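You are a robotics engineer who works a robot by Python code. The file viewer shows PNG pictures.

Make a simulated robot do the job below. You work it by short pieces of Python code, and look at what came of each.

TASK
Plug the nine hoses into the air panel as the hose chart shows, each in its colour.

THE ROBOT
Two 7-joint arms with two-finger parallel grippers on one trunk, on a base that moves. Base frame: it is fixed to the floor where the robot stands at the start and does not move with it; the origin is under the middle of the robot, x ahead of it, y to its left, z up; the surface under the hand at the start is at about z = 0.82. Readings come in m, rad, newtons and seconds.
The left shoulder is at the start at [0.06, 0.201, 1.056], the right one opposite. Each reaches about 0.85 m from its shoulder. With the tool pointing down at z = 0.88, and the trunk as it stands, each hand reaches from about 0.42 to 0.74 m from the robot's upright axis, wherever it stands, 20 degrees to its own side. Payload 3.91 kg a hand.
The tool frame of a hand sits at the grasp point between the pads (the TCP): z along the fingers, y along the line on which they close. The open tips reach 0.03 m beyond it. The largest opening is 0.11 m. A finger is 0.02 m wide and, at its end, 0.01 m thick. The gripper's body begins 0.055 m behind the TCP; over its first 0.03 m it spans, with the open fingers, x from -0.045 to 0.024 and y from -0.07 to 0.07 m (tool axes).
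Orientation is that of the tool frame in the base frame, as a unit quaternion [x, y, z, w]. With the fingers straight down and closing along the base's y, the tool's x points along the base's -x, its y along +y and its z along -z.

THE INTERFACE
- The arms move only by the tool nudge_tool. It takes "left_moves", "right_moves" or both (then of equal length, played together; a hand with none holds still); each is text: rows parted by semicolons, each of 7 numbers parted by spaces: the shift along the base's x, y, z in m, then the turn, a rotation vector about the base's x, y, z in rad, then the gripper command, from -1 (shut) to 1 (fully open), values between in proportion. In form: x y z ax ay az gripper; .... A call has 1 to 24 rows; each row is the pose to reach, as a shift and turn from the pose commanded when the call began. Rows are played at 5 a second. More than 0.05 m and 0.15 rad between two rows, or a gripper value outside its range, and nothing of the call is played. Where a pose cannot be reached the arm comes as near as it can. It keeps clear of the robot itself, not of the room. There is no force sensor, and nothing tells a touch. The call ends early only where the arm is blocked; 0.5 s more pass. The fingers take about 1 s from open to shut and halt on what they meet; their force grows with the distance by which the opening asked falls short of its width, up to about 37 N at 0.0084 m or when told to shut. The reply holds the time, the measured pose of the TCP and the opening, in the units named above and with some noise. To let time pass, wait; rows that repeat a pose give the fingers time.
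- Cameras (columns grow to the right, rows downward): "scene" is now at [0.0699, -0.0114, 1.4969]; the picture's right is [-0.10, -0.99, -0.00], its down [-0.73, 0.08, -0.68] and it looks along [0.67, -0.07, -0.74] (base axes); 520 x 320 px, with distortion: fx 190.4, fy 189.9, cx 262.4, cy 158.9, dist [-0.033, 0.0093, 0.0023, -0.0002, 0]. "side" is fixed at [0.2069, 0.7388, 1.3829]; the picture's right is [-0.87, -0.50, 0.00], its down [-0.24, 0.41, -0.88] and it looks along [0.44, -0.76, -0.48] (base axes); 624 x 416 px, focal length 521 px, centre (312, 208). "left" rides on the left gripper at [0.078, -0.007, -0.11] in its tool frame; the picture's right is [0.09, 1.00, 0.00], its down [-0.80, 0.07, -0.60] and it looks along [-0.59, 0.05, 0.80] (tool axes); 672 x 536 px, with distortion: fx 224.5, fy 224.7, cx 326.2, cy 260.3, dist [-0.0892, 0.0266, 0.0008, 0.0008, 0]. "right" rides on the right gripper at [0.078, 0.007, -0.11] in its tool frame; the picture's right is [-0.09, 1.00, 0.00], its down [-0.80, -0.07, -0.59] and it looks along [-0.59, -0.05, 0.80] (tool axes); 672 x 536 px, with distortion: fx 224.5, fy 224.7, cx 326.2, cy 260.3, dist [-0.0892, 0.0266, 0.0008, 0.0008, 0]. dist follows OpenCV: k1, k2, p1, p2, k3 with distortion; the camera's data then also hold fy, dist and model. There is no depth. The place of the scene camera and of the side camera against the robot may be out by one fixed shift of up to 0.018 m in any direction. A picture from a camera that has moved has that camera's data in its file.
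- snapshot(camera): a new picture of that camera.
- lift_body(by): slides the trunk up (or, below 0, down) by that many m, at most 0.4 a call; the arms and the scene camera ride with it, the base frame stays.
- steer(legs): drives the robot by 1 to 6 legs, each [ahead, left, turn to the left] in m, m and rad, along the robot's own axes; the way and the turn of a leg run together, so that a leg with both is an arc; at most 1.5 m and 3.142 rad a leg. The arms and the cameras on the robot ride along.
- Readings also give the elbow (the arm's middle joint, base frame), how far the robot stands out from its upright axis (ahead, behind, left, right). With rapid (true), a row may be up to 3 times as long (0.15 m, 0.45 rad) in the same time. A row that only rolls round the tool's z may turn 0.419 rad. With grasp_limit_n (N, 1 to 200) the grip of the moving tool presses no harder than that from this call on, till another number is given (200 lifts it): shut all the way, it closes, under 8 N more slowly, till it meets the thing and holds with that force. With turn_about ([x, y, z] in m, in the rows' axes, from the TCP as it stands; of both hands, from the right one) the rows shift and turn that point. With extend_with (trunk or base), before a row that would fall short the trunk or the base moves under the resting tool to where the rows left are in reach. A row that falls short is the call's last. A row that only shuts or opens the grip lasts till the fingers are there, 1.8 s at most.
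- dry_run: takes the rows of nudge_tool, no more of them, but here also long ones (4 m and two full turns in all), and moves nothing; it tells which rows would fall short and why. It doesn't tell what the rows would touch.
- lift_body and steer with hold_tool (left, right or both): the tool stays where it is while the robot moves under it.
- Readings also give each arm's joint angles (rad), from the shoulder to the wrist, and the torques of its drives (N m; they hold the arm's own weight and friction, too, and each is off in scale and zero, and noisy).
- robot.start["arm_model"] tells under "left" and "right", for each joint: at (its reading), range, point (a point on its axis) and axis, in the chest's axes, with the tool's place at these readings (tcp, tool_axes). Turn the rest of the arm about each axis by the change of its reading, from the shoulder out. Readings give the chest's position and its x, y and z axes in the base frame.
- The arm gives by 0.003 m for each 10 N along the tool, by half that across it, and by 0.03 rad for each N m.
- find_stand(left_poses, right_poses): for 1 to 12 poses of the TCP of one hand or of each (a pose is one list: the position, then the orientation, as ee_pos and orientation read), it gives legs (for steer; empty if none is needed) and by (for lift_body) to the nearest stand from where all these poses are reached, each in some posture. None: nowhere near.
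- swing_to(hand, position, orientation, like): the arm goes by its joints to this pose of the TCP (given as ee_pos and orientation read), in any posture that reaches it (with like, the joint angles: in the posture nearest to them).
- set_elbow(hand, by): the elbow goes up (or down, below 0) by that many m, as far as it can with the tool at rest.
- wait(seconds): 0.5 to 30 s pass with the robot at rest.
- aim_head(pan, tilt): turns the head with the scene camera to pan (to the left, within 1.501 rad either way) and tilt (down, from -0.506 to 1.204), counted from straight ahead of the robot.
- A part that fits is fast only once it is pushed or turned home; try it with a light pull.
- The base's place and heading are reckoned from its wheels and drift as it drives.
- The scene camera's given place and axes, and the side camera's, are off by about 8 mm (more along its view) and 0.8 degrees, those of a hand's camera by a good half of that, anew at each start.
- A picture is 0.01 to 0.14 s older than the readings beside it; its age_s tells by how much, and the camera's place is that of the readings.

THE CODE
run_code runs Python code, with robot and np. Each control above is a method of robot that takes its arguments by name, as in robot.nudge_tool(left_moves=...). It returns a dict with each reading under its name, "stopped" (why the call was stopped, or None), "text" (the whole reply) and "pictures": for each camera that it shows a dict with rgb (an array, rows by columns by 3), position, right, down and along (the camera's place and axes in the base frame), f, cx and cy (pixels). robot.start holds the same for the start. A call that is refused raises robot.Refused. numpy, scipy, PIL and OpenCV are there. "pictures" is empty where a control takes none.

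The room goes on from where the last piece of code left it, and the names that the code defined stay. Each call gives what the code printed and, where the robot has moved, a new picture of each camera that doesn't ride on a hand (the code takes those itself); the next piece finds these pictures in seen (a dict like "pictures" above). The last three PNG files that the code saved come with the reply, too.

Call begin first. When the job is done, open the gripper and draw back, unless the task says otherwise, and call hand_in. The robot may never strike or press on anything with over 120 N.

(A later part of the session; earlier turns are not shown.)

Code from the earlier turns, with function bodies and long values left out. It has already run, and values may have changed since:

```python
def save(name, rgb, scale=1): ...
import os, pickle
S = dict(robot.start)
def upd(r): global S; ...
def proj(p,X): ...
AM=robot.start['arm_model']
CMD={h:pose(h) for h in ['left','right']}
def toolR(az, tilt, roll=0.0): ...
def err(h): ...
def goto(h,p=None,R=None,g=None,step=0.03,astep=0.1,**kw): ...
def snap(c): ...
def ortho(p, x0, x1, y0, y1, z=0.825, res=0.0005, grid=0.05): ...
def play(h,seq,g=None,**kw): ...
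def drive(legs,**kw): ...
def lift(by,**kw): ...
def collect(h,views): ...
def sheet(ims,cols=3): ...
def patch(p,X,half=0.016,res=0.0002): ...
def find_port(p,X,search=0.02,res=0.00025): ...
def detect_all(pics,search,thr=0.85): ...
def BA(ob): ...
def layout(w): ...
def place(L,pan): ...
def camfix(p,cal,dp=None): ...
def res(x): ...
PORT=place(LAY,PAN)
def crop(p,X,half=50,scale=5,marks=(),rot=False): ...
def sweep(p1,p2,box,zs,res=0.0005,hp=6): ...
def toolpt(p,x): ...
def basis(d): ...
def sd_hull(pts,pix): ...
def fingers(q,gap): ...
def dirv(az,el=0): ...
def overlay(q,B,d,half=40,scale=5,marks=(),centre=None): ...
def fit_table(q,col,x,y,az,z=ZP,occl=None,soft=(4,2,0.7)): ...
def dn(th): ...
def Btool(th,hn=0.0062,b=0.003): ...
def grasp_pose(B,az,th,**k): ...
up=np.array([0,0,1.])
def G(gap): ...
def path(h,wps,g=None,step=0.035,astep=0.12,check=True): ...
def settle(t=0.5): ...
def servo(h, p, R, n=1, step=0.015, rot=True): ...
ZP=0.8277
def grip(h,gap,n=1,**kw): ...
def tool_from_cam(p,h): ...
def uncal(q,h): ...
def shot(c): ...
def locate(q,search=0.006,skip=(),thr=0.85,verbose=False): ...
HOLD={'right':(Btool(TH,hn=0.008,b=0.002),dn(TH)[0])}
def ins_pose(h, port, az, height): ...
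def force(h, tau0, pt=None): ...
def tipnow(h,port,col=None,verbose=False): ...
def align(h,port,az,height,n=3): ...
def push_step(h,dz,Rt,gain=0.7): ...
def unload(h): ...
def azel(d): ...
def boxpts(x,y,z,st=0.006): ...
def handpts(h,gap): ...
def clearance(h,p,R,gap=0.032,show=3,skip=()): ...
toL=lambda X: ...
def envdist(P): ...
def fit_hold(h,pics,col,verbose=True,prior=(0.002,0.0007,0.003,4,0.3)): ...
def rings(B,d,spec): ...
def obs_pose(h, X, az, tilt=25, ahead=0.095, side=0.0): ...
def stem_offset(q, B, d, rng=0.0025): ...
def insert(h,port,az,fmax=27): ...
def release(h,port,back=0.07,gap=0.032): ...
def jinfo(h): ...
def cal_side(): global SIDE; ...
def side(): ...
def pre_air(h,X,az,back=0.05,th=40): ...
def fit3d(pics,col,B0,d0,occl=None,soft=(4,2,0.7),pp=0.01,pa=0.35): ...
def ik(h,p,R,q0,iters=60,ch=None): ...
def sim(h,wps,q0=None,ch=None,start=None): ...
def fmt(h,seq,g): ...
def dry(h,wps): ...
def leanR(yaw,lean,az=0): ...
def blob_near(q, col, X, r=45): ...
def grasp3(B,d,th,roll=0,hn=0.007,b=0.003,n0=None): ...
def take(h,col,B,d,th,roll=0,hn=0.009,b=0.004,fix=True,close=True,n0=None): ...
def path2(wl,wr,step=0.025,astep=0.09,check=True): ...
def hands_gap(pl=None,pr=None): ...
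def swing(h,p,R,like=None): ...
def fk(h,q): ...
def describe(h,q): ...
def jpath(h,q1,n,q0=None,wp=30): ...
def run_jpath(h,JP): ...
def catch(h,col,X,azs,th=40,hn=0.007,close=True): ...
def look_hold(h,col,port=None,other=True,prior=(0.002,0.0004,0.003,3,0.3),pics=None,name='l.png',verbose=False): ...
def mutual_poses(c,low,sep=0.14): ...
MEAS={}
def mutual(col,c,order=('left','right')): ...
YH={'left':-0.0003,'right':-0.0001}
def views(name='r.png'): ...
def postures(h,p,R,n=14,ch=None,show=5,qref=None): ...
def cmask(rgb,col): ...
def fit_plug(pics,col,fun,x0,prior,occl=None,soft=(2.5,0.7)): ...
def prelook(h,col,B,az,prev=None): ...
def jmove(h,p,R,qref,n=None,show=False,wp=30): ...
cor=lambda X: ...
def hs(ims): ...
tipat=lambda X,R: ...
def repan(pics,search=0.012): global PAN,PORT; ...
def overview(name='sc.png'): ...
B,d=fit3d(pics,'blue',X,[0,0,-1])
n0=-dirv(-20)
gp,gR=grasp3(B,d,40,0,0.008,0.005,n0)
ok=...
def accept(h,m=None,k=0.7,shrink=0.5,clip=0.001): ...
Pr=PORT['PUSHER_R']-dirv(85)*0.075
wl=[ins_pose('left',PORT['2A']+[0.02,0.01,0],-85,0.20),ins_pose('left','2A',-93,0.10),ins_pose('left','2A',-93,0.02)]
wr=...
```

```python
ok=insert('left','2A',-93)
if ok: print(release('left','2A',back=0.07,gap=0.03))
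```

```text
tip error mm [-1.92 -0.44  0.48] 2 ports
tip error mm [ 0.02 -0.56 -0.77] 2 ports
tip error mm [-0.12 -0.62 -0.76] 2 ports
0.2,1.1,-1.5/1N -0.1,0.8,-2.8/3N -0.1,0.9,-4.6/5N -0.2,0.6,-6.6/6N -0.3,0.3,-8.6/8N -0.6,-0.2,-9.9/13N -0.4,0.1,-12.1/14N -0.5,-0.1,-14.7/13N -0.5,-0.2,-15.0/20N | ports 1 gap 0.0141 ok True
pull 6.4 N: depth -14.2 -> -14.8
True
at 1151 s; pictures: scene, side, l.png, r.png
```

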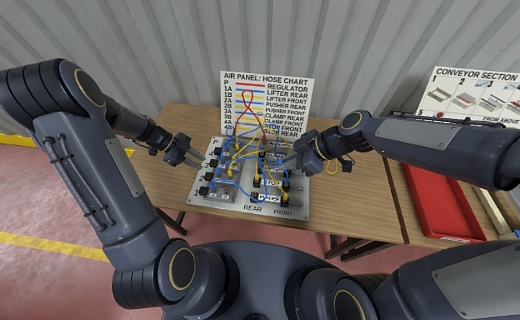

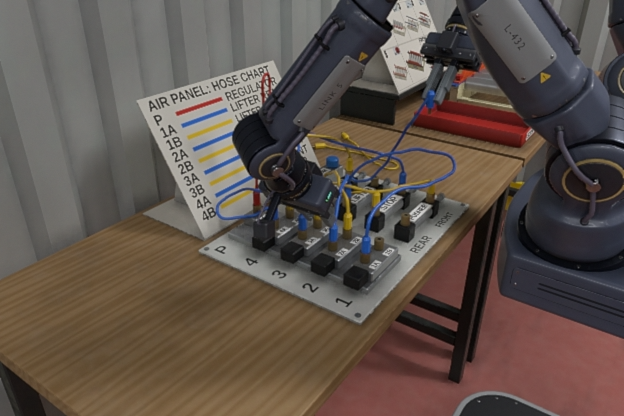

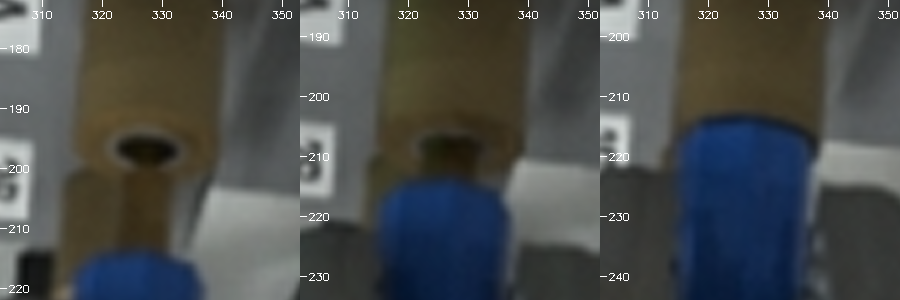

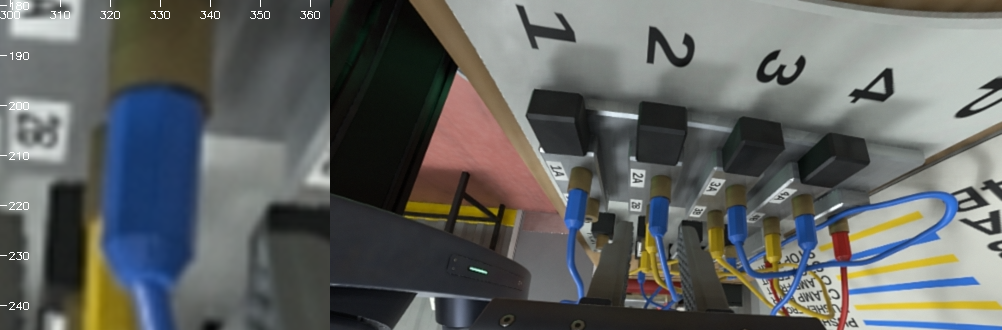

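```python
p,R=CMD['left']
path('left',[(p+[0,0.04,0.03],R),(p+[-0.02,0.08,0.10],R)])
jinfo() if True else None
print(S['right_joint angles'])
for az in (70,80,90,100):
    Pr=PORT['PUSHER_R']-dirv(85)*0.075
    print(az); sim('right',[ins_pose('right',Pr,az,0.008),ins_pose('right','PUSHER_R',az,0.005),ins_pose('right','PUSHER_R',az,-0.015)])
    for P_,hh in [(Pr,0.008),('PUSHER_R',0.005),('PUSHER_R',-0.015)]:
        print('   ',clearance('right',*ins_pose('right',P_,az,hh),gap=0.03 if hh<0 else 0.015))
views(); overview()
```

```text
Traceback (most recent call last):
  File "code123", line 3, in <module>
    jinfo() if True else None
    ~~~~~^^
TypeError: jinfo() missing 1 required positional argument: 'h'
at 1152 s; pictures: scene, side
```

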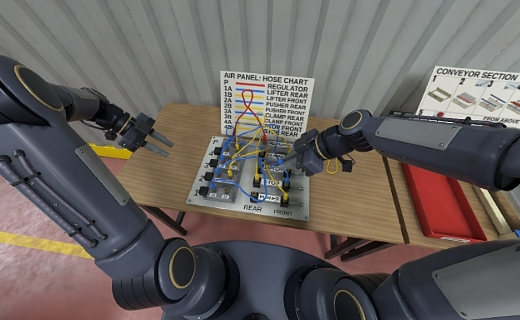

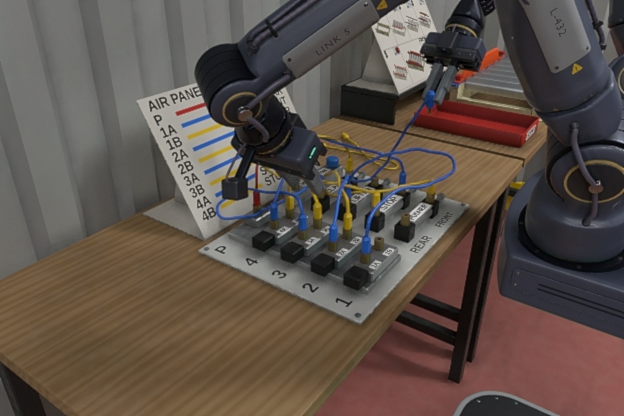

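```python
print(S['right_joint angles'], AM['right']['range'])
for az in (70,80,90,100):
    Pr=PORT['PUSHER_R']-dirv(85)*0.075
    print(az); sim('right',[ins_pose('right',Pr,az,0.008),ins_pose('right','PUSHER_R',az,0.005),ins_pose('right','PUSHER_R',az,-0.015)])
    for P_,hh in [(Pr,0.008),('PUSHER_R',0.005),('PUSHER_R',-0.015)]:
        print('   ',clearance('right',*ins_pose('right',P_,az,hh),gap=0.03 if hh<0 else 0.015))
views(); overview()
```

```text
[-0.202, 0.243, 0.077, 2.08, 0.473, 0.721, -1.559] [[-2.25147, 2.25147], [-1.46608, 2.05949], [-2.56563, 2.56563], [0.03491, 2.6529], [-2.86234, 2.86234], [-2.00713, 2.00713], [-3.00197, 3.00197]]
70
[ 0.4   0.83  0.61  2.3   0.97 -0.13 -2.32] err 0.0000 margin 0.36
[ 0.27  1.04  0.75  2.21  1.01 -0.37 -2.25] err 0.0000 margin 0.44
[ 0.3   1.12  0.74  2.2   0.92 -0.41 -2.23] err 0.0000 margin 0.45
    [(15.6, 'finger', 'PUSHER_F'), (44.7, 'finger', 'cyl'), (45.7, 'finger', 'STOP_F')]
    [(23.1, 'finger', 'PUSHER_R'), (40.1, 'finger', 'STOP_R'), (41.7, 'finger', 'cyl')]
    [(8.0, 'finger', 'PUSHER_R'), (21.7, 'finger', 'cyl'), (32.6, 'finger', 'STOP_R')]
80
[ 0.17  0.75  0.32  2.21  0.83  0.18 -2.25] err 0.0001 margin 0.44
[ 0.01  0.89  0.41  2.14  0.93  0.03 -2.19] err 0.0000 margin 0.52
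[ 0.09  0.97  0.46  2.12  0.9  -0.04 -2.23] err 0.0000 margin 0.53
    [(16.5, 'finger', 'PUSHER_F'), (42.0, 'finger', 'STOP_F'), (44.7, 'finger', 'cyl')]
    [(23.1, 'finger', 'PUSHER_R'), (39.9, 'camera', 'PUSHER_F'), (40.9, 'finger', 'STOP_R')]
    [(8.0, 'finger', 'PUSHER_R'), (21.7, 'finger', 'cyl'), (27.9, 'camera', 'PUSHER_F')]
90
[ 0.07  0.75  0.19  2.12  0.66  0.38 -2.19] err 0.0001 margin 0.53
[-0.11  0.87  0.24  2.05  0.73  0.27 -2.09] err 0.0002 margin 0.60
[-0.06  0.93  0.27  2.04  0.73  0.22 -2.14] err 0.0000 margin 0.62
    [(16.7, 'finger', 'PUSHER_F'), (39.7, 'finger', 'STOP_F'), (44.7, 'finger', 'cyl')]
    [(23.1, 'finger', 'PUSHER_R'), (39.1, 'finger', 'STOP_R'), (39.9, 'camera', 'PUSHER_F')]
    [(8.0, 'finger', 'PUSHER_R'), (21.7, 'finger', 'cyl'), (26.9, 'finger', 'STOP_R')]
100
[ 0.01  0.78  0.13  2.02  0.52  0.54 -2.18] err 0.0001 margin 0.63
[-0.16  0.89  0.17  1.95  0.58  0.45 -2.07] err 0.0002 margin 0.70
[-0.13  0.94  0.18  1.94  0.58  0.41 -2.11] err 0.0000 margin 0.71
    [(15.8, 'finger', 'PUSHER_F'), (38.4, 'finger', 'STOP_F'), (44.7, 'finger', 'cyl')]
    [(23.1, 'finger', 'PUSHER_R'), (34.2, 'finger', 'STOP_R'), (36.8, 'camera', 'STOP_F')]
    [(8.0, 'finger', 'PUSHER_R'), (21.7, 'finger', 'cyl'), (23.4, 'camera', 'STOP_F')]
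at 1152 s; pictures: r.png, sc.png
```

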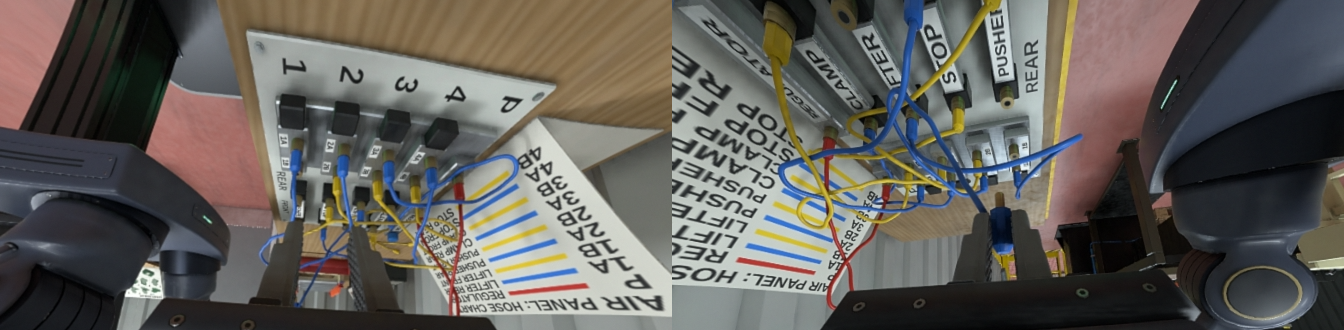

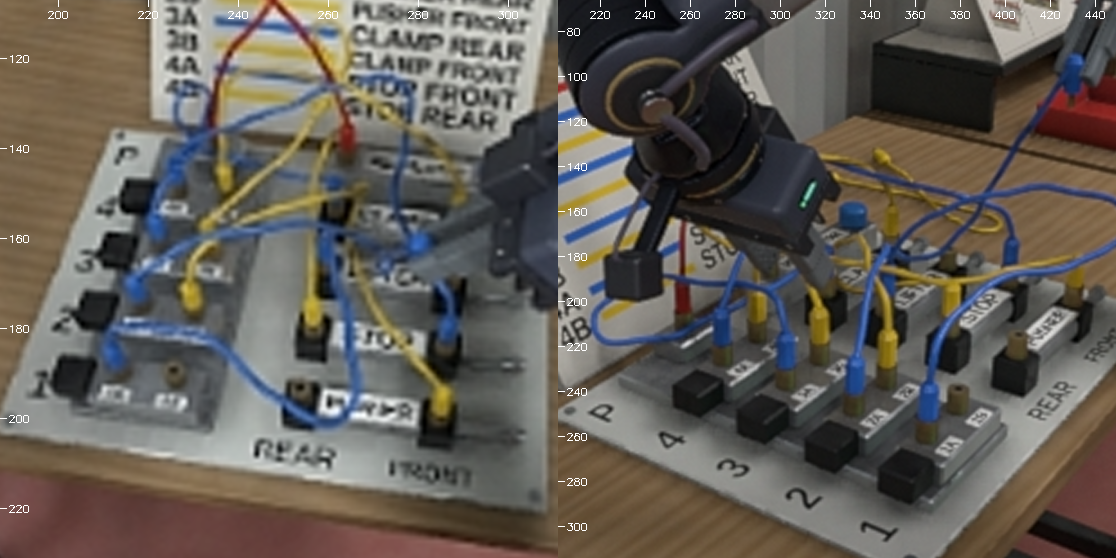

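```python
Pr=PORT['PUSHER_R']-dirv(85)*0.07
tau0=np.array(S['right_joint torques'])
print(path('right',[ins_pose('right',Pr+[0.0,-0.005,0],90,0.10)],step=0.025)); print(S['right_joint angles'])
overview('sc0.png')
print(path('right',[ins_pose('right',Pr,90,0.04)],step=0.02)); print(S['right_joint angles'],force('right',tau0))
views(); overview()
```

```text
True
[-0.119, 0.475, 0.099, 2.11, 0.56, 0.616, -1.906]
True
[-0.005, 0.654, 0.171, 2.128, 0.621, 0.447, -2.075] [ 1.8493  0.5406 -0.0603]
at 1155 s; pictures: scene, side, sc0.png, r.png, sc.png
```

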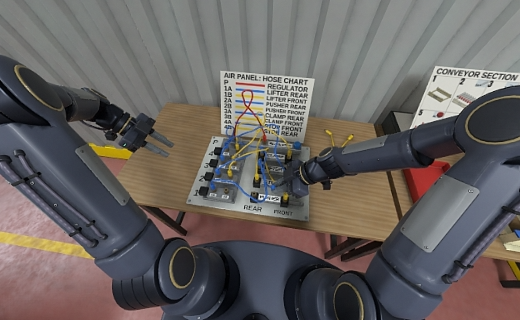

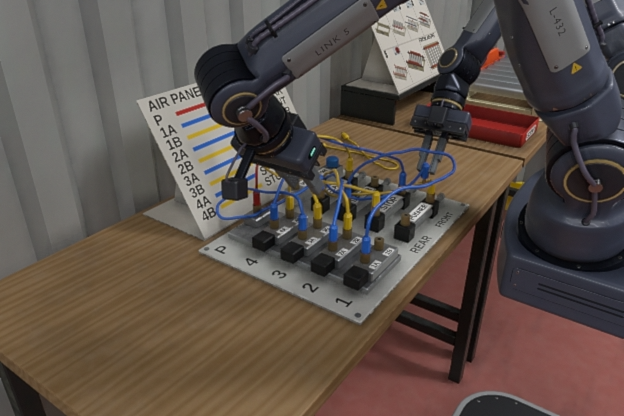

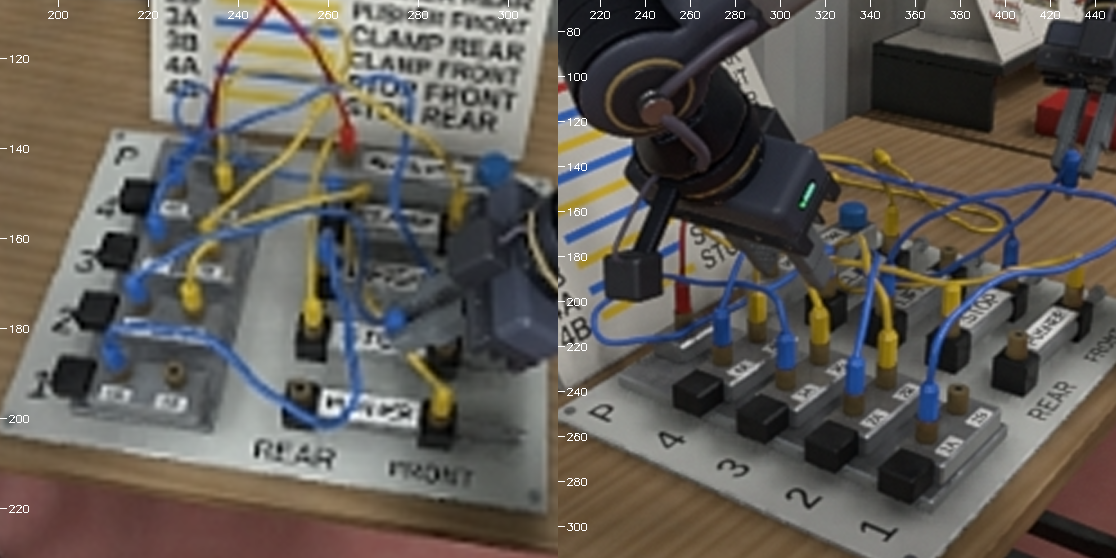

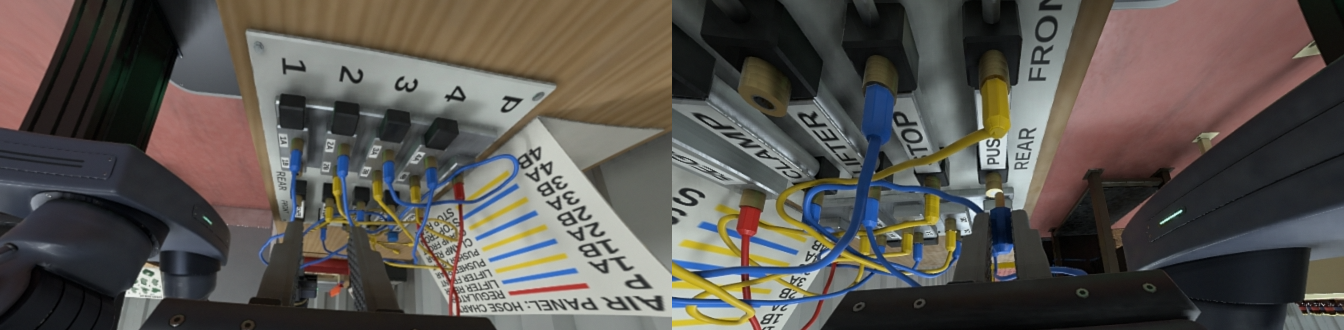

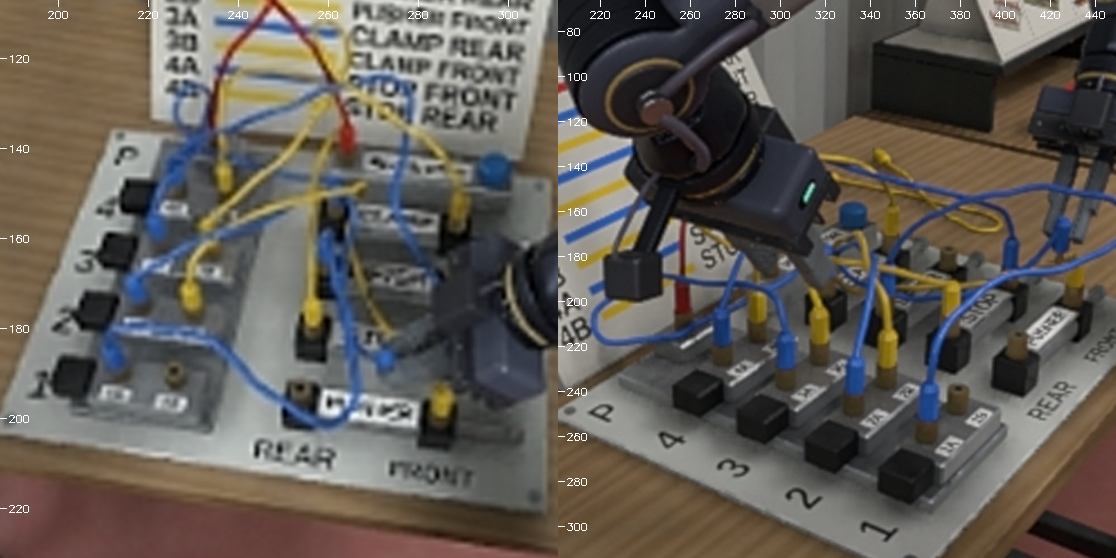

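```python
tau0=np.array(S['right_joint torques'])
print(path('right',[ins_pose('right',PORT['PUSHER_R']-dirv(85)*0.055,90,0.012),ins_pose('right','PUSHER_R',90,0.010)],step=0.015)); print(S['right_joint angles'],force('right',tau0))
q,e,ks=tipnow('right','PUSHER_R',verbose=True); print(e*1000,ks)
Bt,dt=HOLD['right']
save('r.png',np.hstack([q['rgb'][:400],overlay(q,toolpt(q,Bt),q['tR'].apply(dt),40,5,[PORT['PUSHER_R']])])); overview()
```

```text
True
[-0.12, 0.846, 0.236, 2.056, 0.71, 0.274, -2.056] [ 0.2274  0.3793 -1.2028]
locate right ['PUSHER_R'] dp [-0.6  0.1  0.2] [0.   0.01 0.  ] rms 0.01
[-1.6128 -0.7031 11.0951] ['PUSHER_R']
at 1157 s; pictures: scene, side, r.png, sc.png
```

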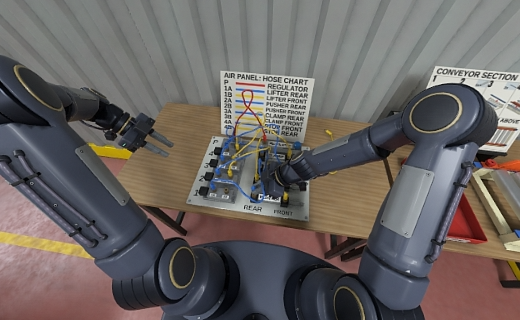

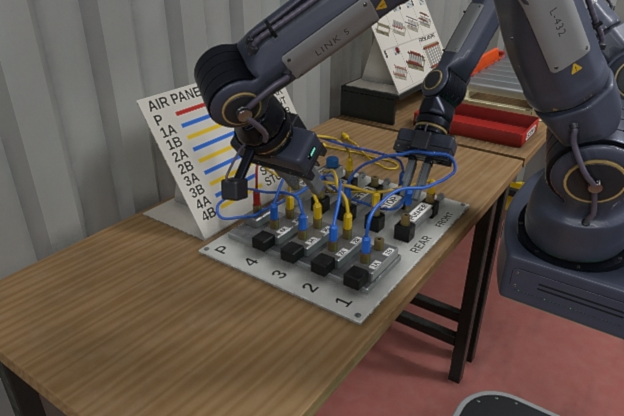

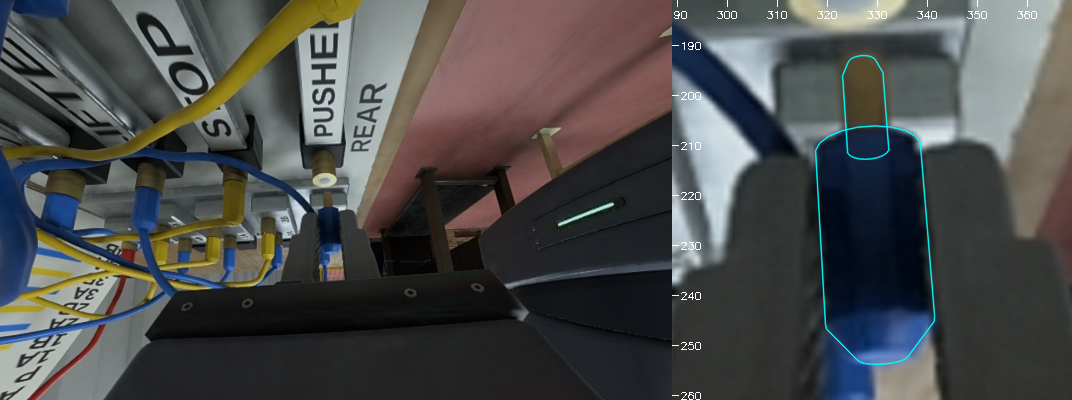

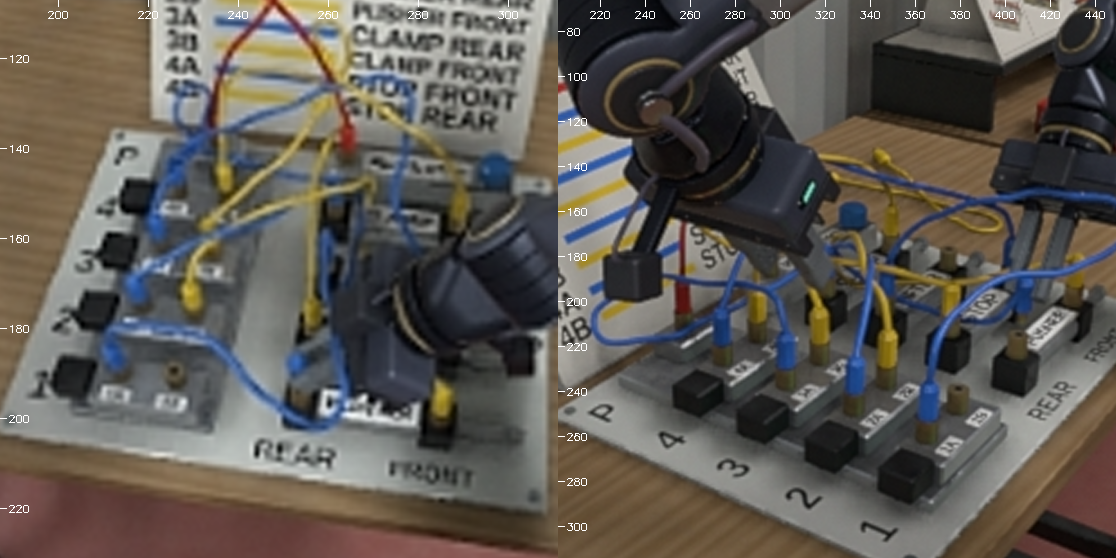

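```python
q=shot('right'); print(find_port(q,PORT['PUSHER_R'],0.006), proj(q,PORT['PUSHER_R'][None]))
save('r.png',np.hstack([crop(q,PORT['PUSHER_R'],25,10),overlay(q,toolpt(q,Bt),q['tR'].apply(dt),50,5,[PORT['PUSHER_R']])]))
```

```text
(array([323.7869, 180.0779]), 0.8946489691734314, array([ 0.4856, -0.1518,  0.8826])) [[324.6406 180.3195]]
at 1157 s; pictures: r.png
```

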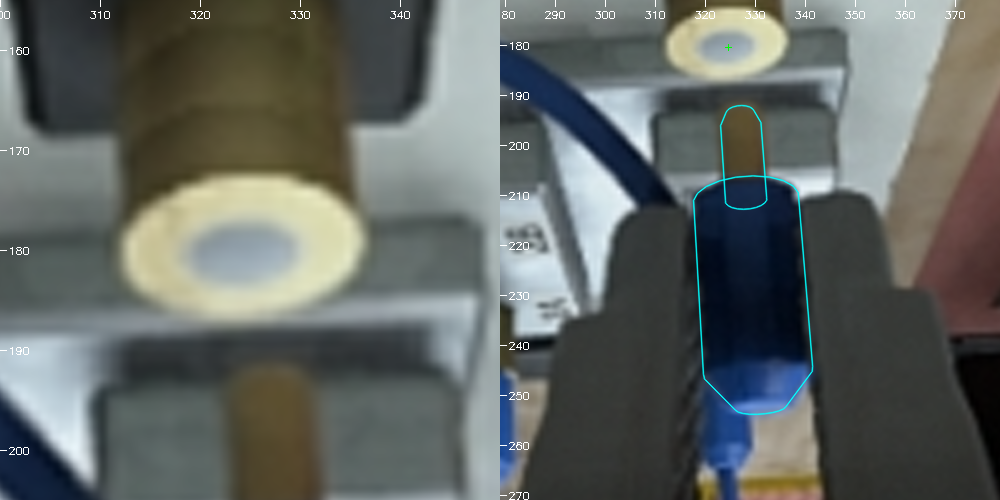

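```python
ok=insert('right','PUSHER_R',90)
if ok: print(release('right','PUSHER_R',back=0.035,gap=0.03))
overview()
```

```text
tip error mm [-0.13 -0.68  0.71] 0 ports
tip error mm [-0.65 -0.07  0.59] 0 ports
tip error mm [-0.21  0.69  0.15] 0 ports
0.1,-0.6,-1.2/-1N -0.2,0.0,-3.6/2N 0.6,0.5,-5.0/4N 0.1,0.1,-7.1/4N 0.3,0.5,-8.2/6N 0.8,-0.7,-9.7/10N -0.2,0.1,-12.1/14N 0.3,0.8,-13.8/12N -0.1,-0.1,-14.8/19N | ports 0 gap 0.0136 ok True
pull 4.6 N: depth -14.2 -> -14.2
True
at 1167 s; pictures: scene, side, l.png, r.png, sc.png
```

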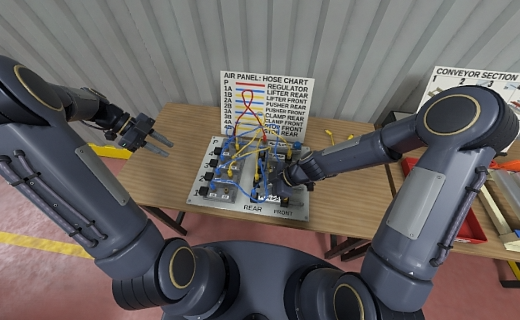

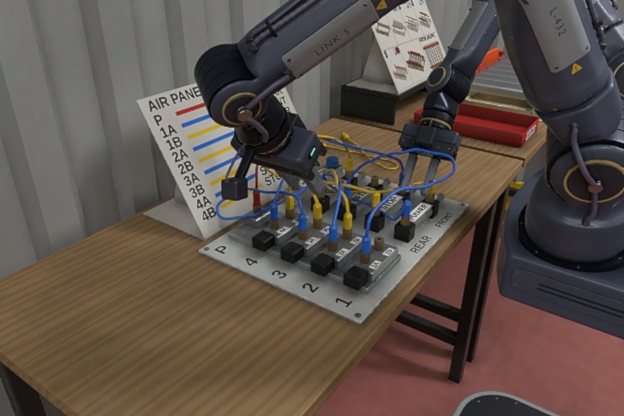

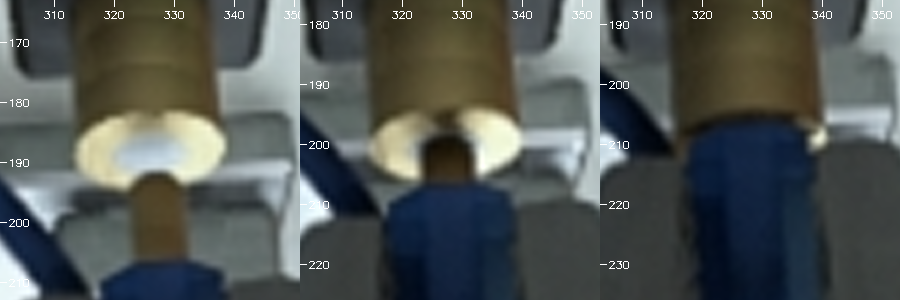

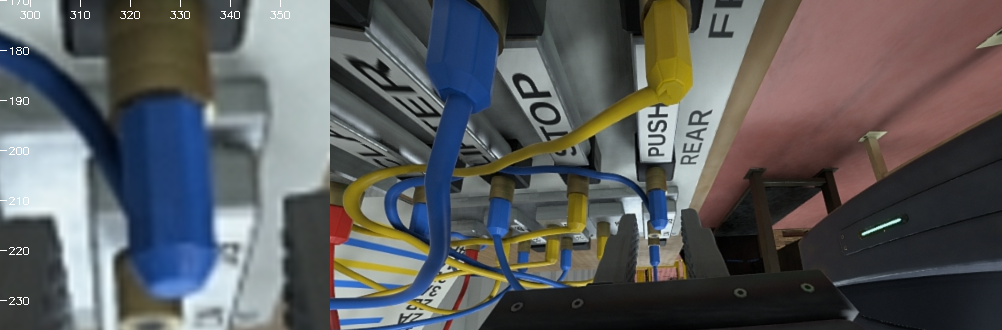

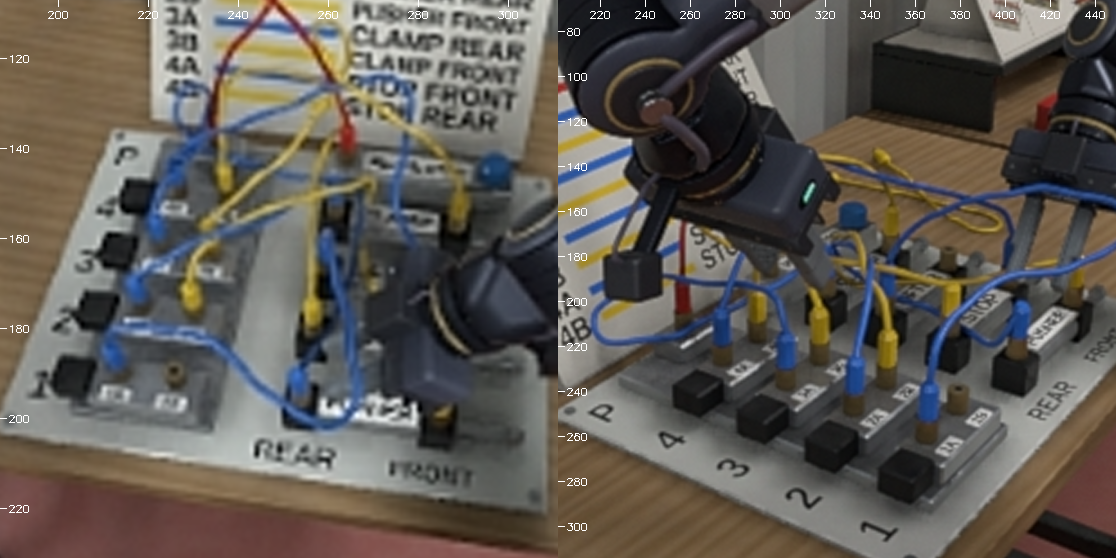

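```python
p,R=CMD['right']; tau0=np.array(S['right_joint torques'])
print(path('right',[(p+[0,-0.04,0.02],R),(p+[0,-0.07,0.06],R),(p+[0.0,-0.11,0.16],R)],step=0.02),force('right',tau0))
q=shot('scene'); 
save('o.png',ortho(q,0.4,1.05,-0.85,-0.2,ZP,0.001))
views(); overview()
```

```text
True [-1.4736  1.1501 -4.4066]
at 1170 s; pictures: scene, side, o.png, r.png, sc.png
```

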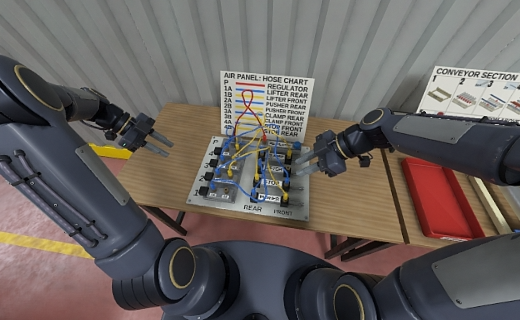

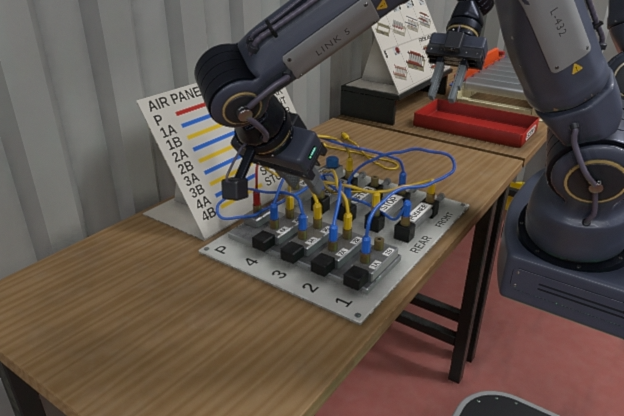

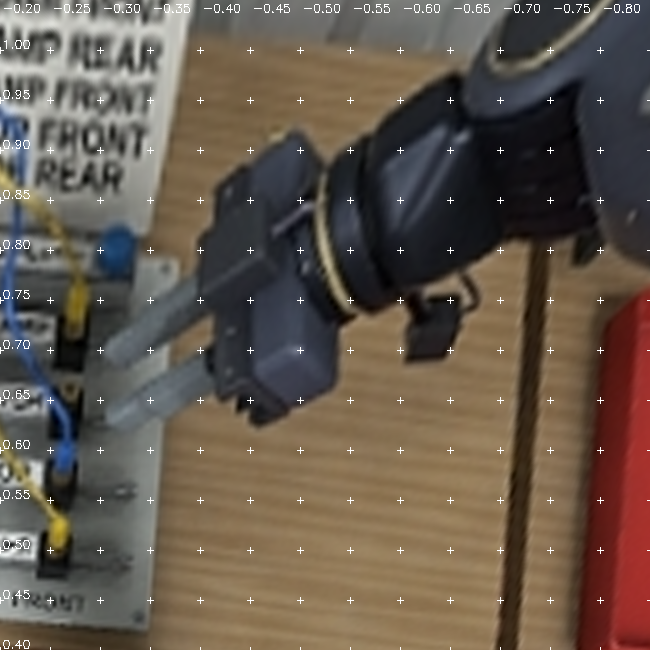

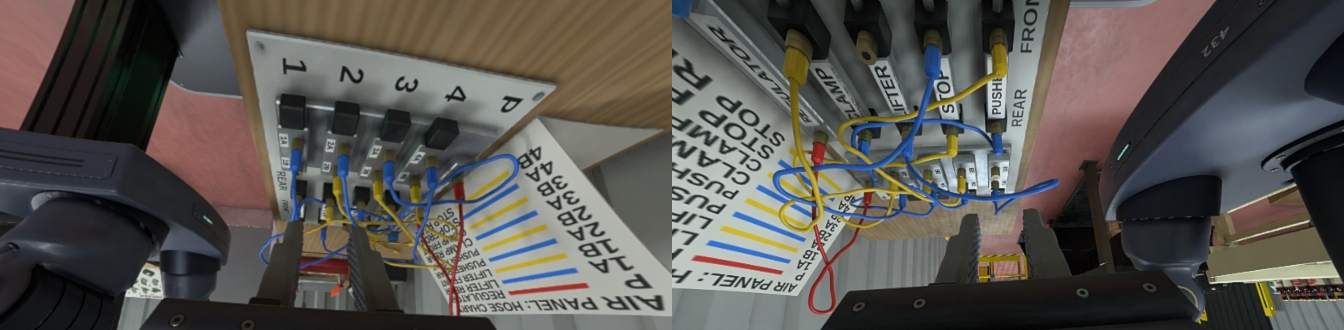

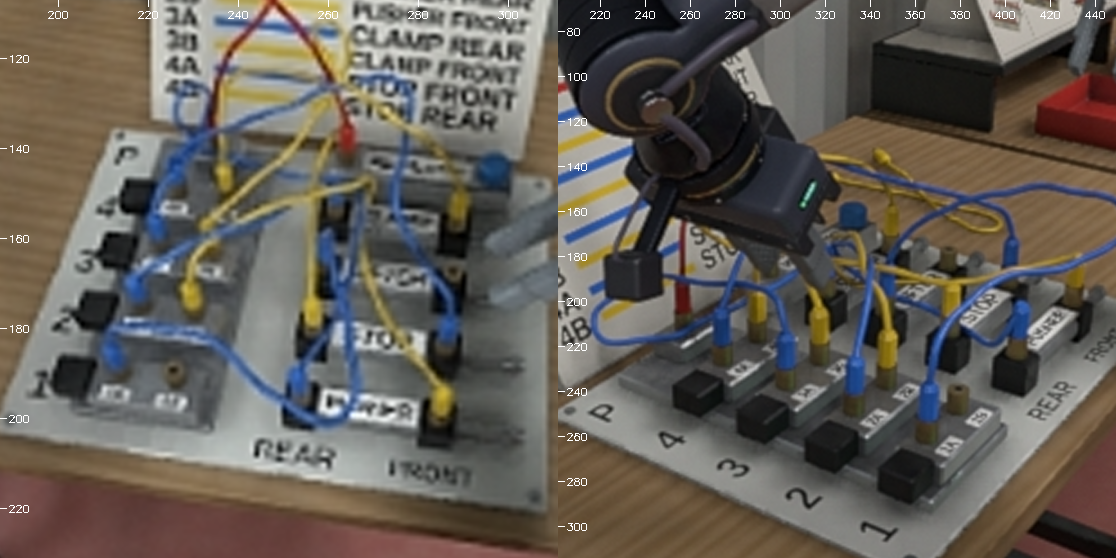

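```python
B=np.array([0.853,-0.612,ZP]); gp,gR=grasp_pose(B,-45,40,hn=0.007)
print(gp, S['right_joint angles'], CMD['right'][0])
w=[(np.array([0.62,-0.50,1.10]),toolR(110,0,0)),(gp+up*0.12-dirv(-45)*0.02,gR),(gp+up*0.035,gR),(gp,gR)]
sim('right',w); print(dry('right',w))
postures('right',gp,gR)
```

```text
[ 0.8392 -0.5982  0.8476] [-0.07, 0.26, 0.033, 2.019, 0.449, 0.93, -1.836] [ 0.4848 -0.3053  1.1018]
[-0.1   0.54 -0.15  1.38 -0.29  1.23 -1.93] err 0.0001 margin 0.78
[-0.21  1.17 -0.59  1.07 -0.97  0.43 -1.61] err 0.0002 margin 0.89
[-0.11  1.38 -0.61  0.9  -0.98  0.38 -1.53] err 0.0000 margin 0.68
[-0.08  1.47 -0.64  0.84 -0.99  0.37 -1.48] err 0.0000 margin 0.59
every row is in reach
cost 0.12 [ 0.06  1.4  -0.24  0.84 -1.48  0.53 -1.35] elbow [ 0.49 -0.47  1.18]
cost 0.13 [ 0.02  1.41 -0.35  0.84 -1.37  0.48 -1.36] elbow [ 0.49 -0.45  1.18]
cost 1.97 [-0.13  1.51 -0.78  0.84  2.4  -0.32  1.54] elbow [ 0.5  -0.39  1.17]
at 1170 s; pictures: scene, side
```

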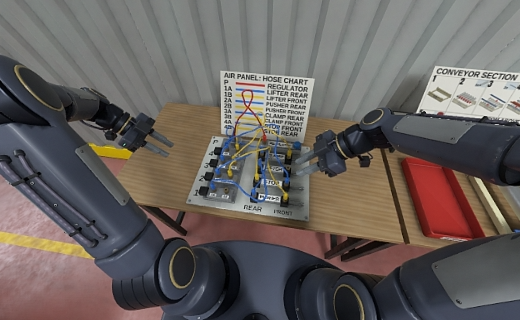

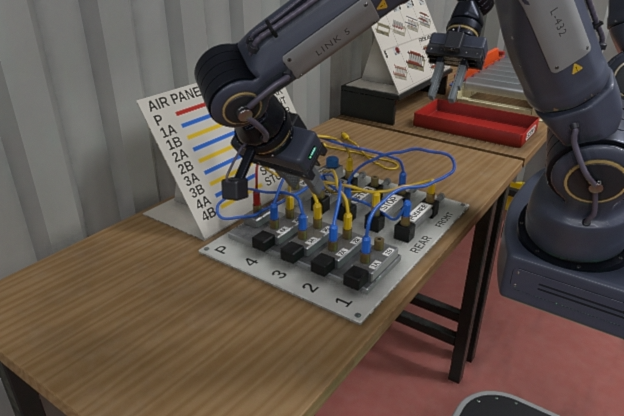

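```python
print(path('right',w[:2],g=G(0.06))); settle()
q1=shot('right'); print(S['right_joint angles'])
save('r.png',q1['rgb']); save('o.png',ortho(q1,0.6,1.0,-0.8,-0.4,ZP,0.0006))
```

```text
True
[-0.22, 1.162, -0.599, 1.093, -0.976, 0.429, -1.602]
at 1174 s; pictures: scene, side, r.png, o.png
```

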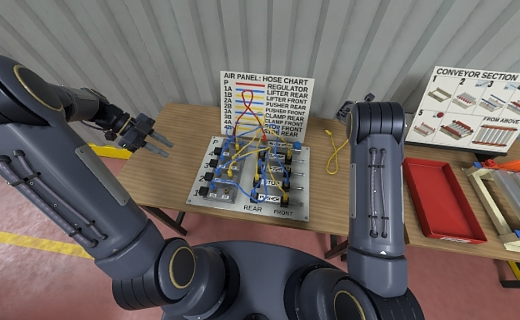

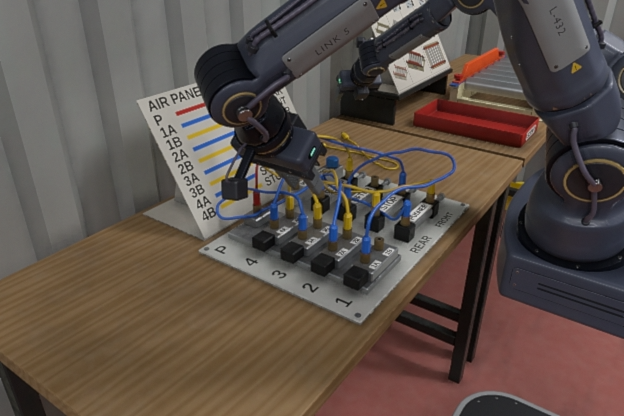

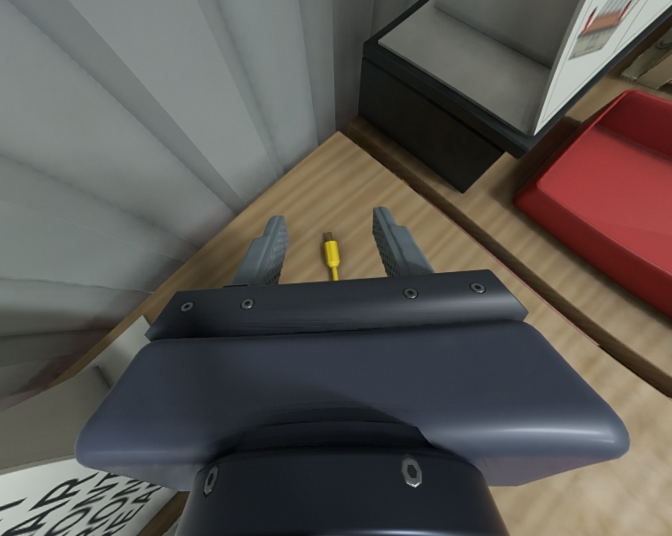

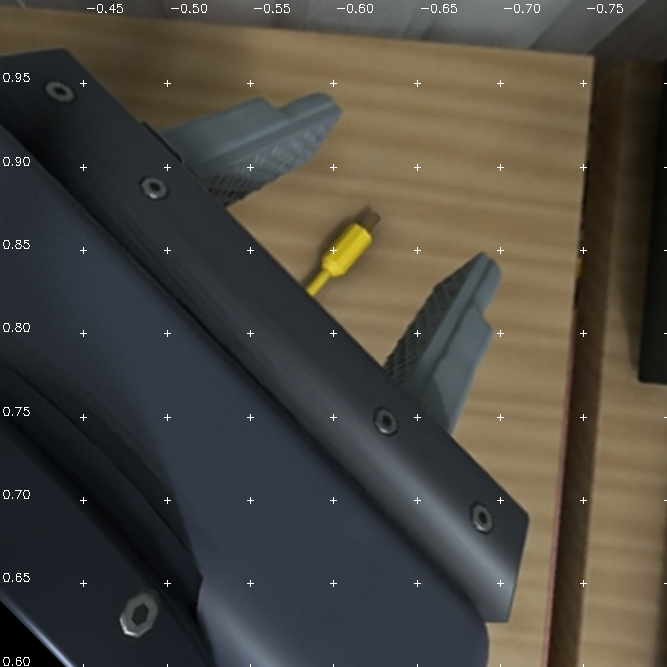

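```python
B,az=fit_table(q1,'y' if 'y' in globals().get('COLS',{'y':0}) else 'yellow',0.852,-0.610,-37,occl=[fingers(q1,q1['gap'])])
```

```text
plug 0.8508 -0.6078 az -40.6  rms 0.154
at 1174 s; pictures: none, as the robot has not moved
```

```python
gp,gR=grasp_pose(B,az,40,hn=0.007)
print(path('right',[(gp+up*0.035,gR)],g=G(0.034),step=0.02)); settle()
B,az=prelook('right','y',B,az,q1)
```

```text
True
plug 0.8500 -0.6090 az -40.6  rms 0.166
plug [ 0.8479 -0.6068  0.8375] az -40.5 el -6.2 rms 0.168
at 1176 s; pictures: scene, side, l.png
```

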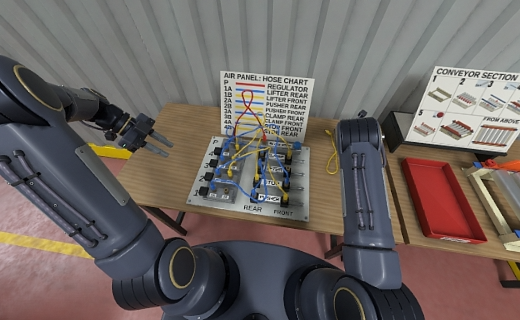

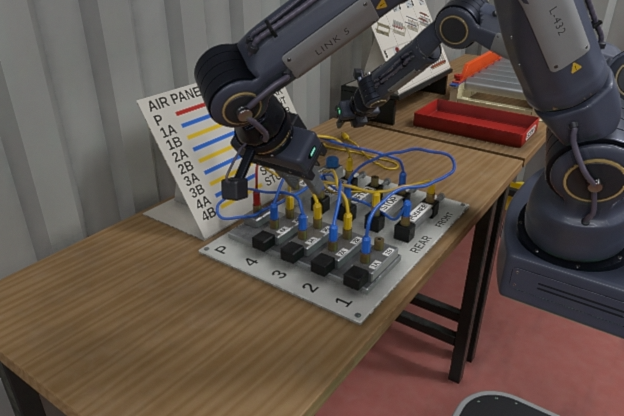

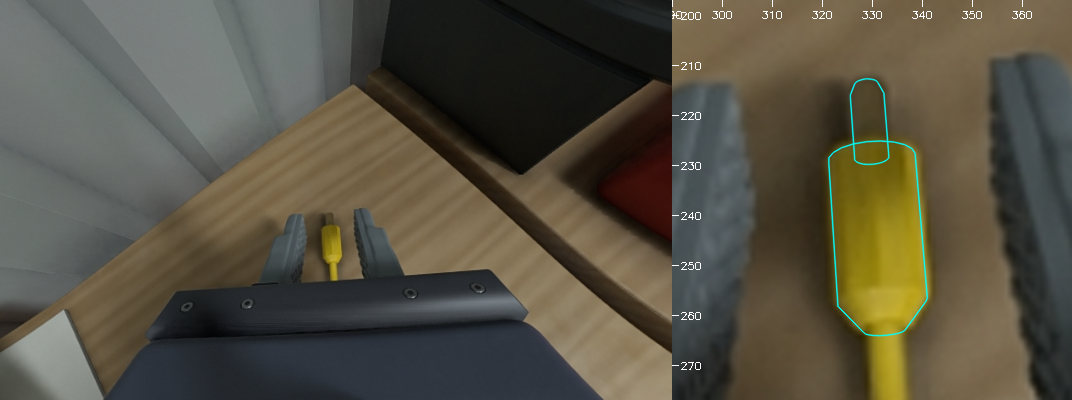

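```python
print(ZP, take('right','y',B,dirv(az),40,hn=0.007)); print(HOLD['right'])
```

```text
last fix y,d mm [-1.  0.] yaw 0.3 rms 0.19
gap 0.0144 F [-1.4  0.7  0.2]
hold change n,y,d (mm) [-0.01  0.68 -0.38] pitch,yaw [ 0. -0.] rms 0.274
0.8277 True
(array([-0.0027,  0.0007,  0.0286]), array([ 0.6429, -0.0001,  0.766 ]))
at 1180 s; pictures: scene, side, l.png
```

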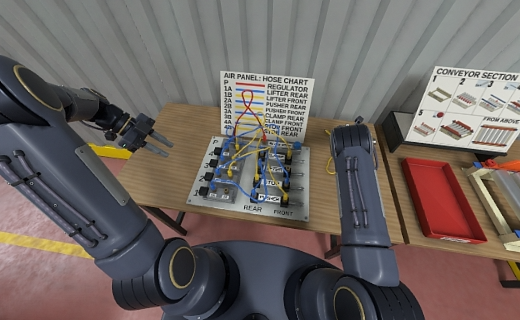

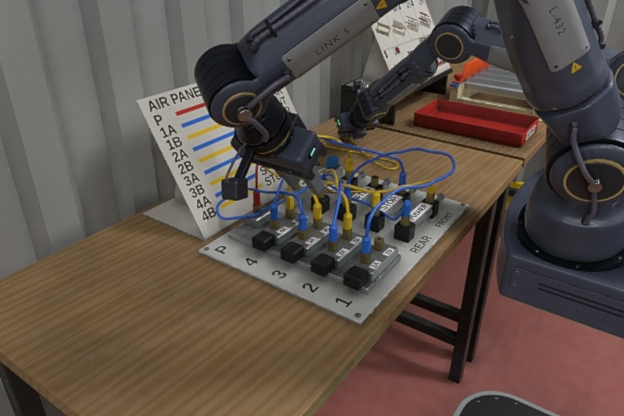

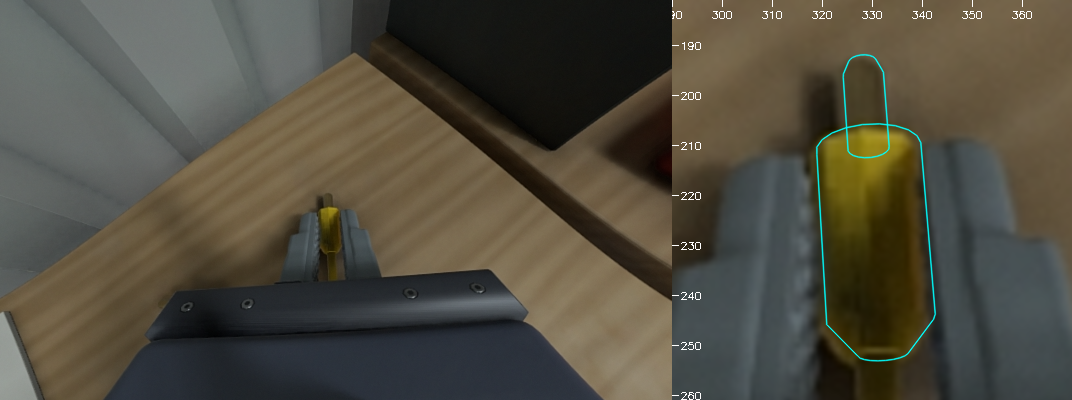

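```python
p,R=CMD['right']
w=[(p+up*0.10,R),(np.array([0.76,-0.56,1.12]),toolR(125,-25,0)),(np.array([0.66,-0.56,1.32]),toolR(105,15,0)),ins_pose('right',[0.58,-0.56,1.42],85,0)]
sim('right',w); print(dry('right',w))
```

```text
[-0.16  1.2  -0.58  1.05 -1.02  0.34 -1.63] err 0.0000 margin 0.86
[-0.1   0.81 -0.15  0.94 -0.62  1.15 -2.11] err 0.0000 margin 0.86
[ 0.05  1.03 -0.    0.03 -0.15  2.01 -2.08] err 0.1268 margin 0.00
[ 0.08  0.93  0.32  0.03  0.18  2.01 -1.24] err 0.2278 margin 0.00
right hand would fall short: row 9, 10, 11, 12, 13 (row 9: joint 6 at its end (1 is at the shoulder); short by 0.01 m and 0.035 rad; no clear posture reaches the last pose from here; it does with the base 0.212 m ahead and -0.212 to the left; with extend_with the robot looks for a place from which the rows are in reach)
at 1180 s; pictures: scene, side
```

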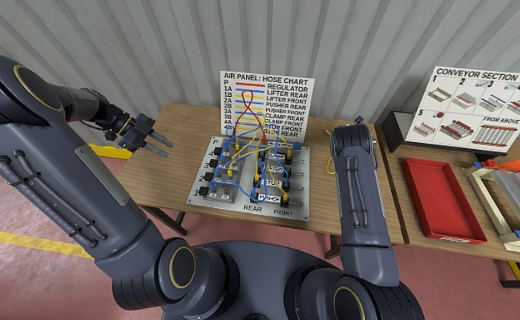

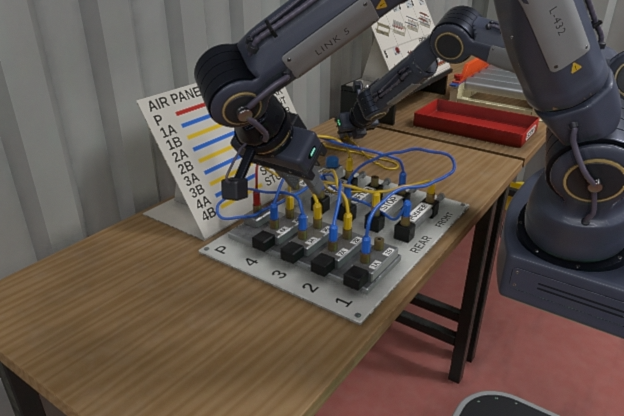

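```python
for azf in (-10,10,30):
    w=[(p+up*0.10,R),(np.array([0.76,-0.56,1.08]),toolR(115,-25,0)),(np.array([0.66,-0.55,1.18]),toolR(60,5,0)),ins_pose('right',[0.60,-0.54,1.28],azf+10,0),ins_pose('right',[0.56,-0.53,1.41],azf,0)]
    print(azf); sim('right',w)
print(dry('right',w))
```

```text
-10
[-0.16  1.2  -0.58  1.05 -1.02  0.34 -1.63] err 0.0000 margin 0.86
[-0.12  0.89 -0.21  0.93 -0.61  1.14 -1.92] err 0.0000 margin 0.86
[-0.04  0.59 -0.2   0.99 -0.15  1.5  -1.25] err 0.0000 margin 0.51
[-0.28 -0.05 -0.23  1.51 -0.31  0.99 -0.09] err 0.0002 margin 1.01
[-0.39 -0.03 -0.06  1.12 -0.54  1.45  0.19] err 0.0002 margin 0.56
10
[-0.16  1.2  -0.58  1.05 -1.02  0.34 -1.63] err 0.0000 margin 0.86
[-0.12  0.89 -0.21  0.93 -0.61  1.14 -1.92] err 0.0000 margin 0.86
[-0.04  0.59 -0.2   0.99 -0.15  1.5  -1.25] err 0.0000 margin 0.51
[-0.08  0.01 -0.2   1.4   0.07  1.11 -0.68] err 0.0001 margin 0.89
[-0.21 -0.02 -0.06  1.04 -0.2   1.46 -0.28] err 0.0002 margin 0.55
30
[-0.16  1.2  -0.58  1.05 -1.02  0.34 -1.63] err 0.0000 margin 0.86
[-0.12  0.89 -0.21  0.93 -0.61  1.14 -1.92] err 0.0000 margin 0.86
[-0.04  0.59 -0.2   0.99 -0.15  1.5  -1.25] err 0.0000 margin 0.51
[ 0.11  0.13 -0.14  1.22  0.3   1.37 -1.11] err 0.0000 margin 0.64
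[-0.04  0.07 -0.08  0.88  0.11  1.63 -0.71] err 0.0002 margin 0.38
every row is in reach
at 1180 s; pictures: scene, side
```

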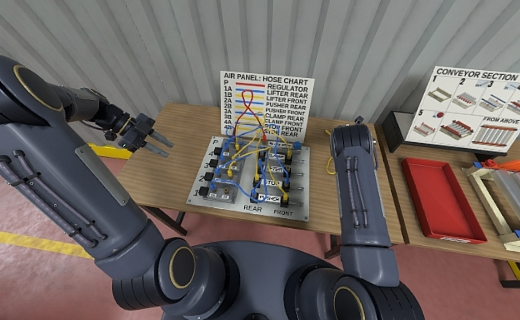

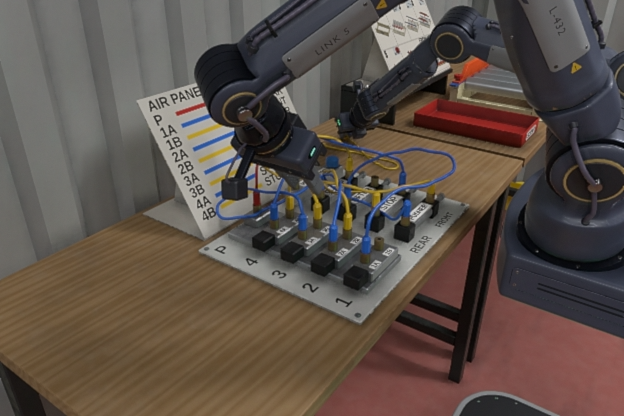

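```python
w=[(p+up*0.10,R),(np.array([0.76,-0.56,1.08]),toolR(115,-25,0)),(np.array([0.66,-0.55,1.18]),toolR(60,5,0)),ins_pose('right',[0.60,-0.54,1.28],25,0),ins_pose('right',[0.56,-0.53,1.41],15,0)]
print(path('right',w[:3],step=0.025,astep=0.1)); save('s0.png',hs([crop(shot('scene'),[345,130],70,4),crop(side(),[390,100],100,2.8)]))
print(path('right',w[3:],step=0.02,astep=0.1)); upd(robot.wait(seconds=3)); print(S['right_finger_gap'])
save('s1.png',hs([crop(shot('scene'),[345,110],100,2.8),crop(side(),[420,100],100,2.8)]))
```

```text
True
True
0.0144
at 1195 s; pictures: scene, side, s0.png, s1.png
```

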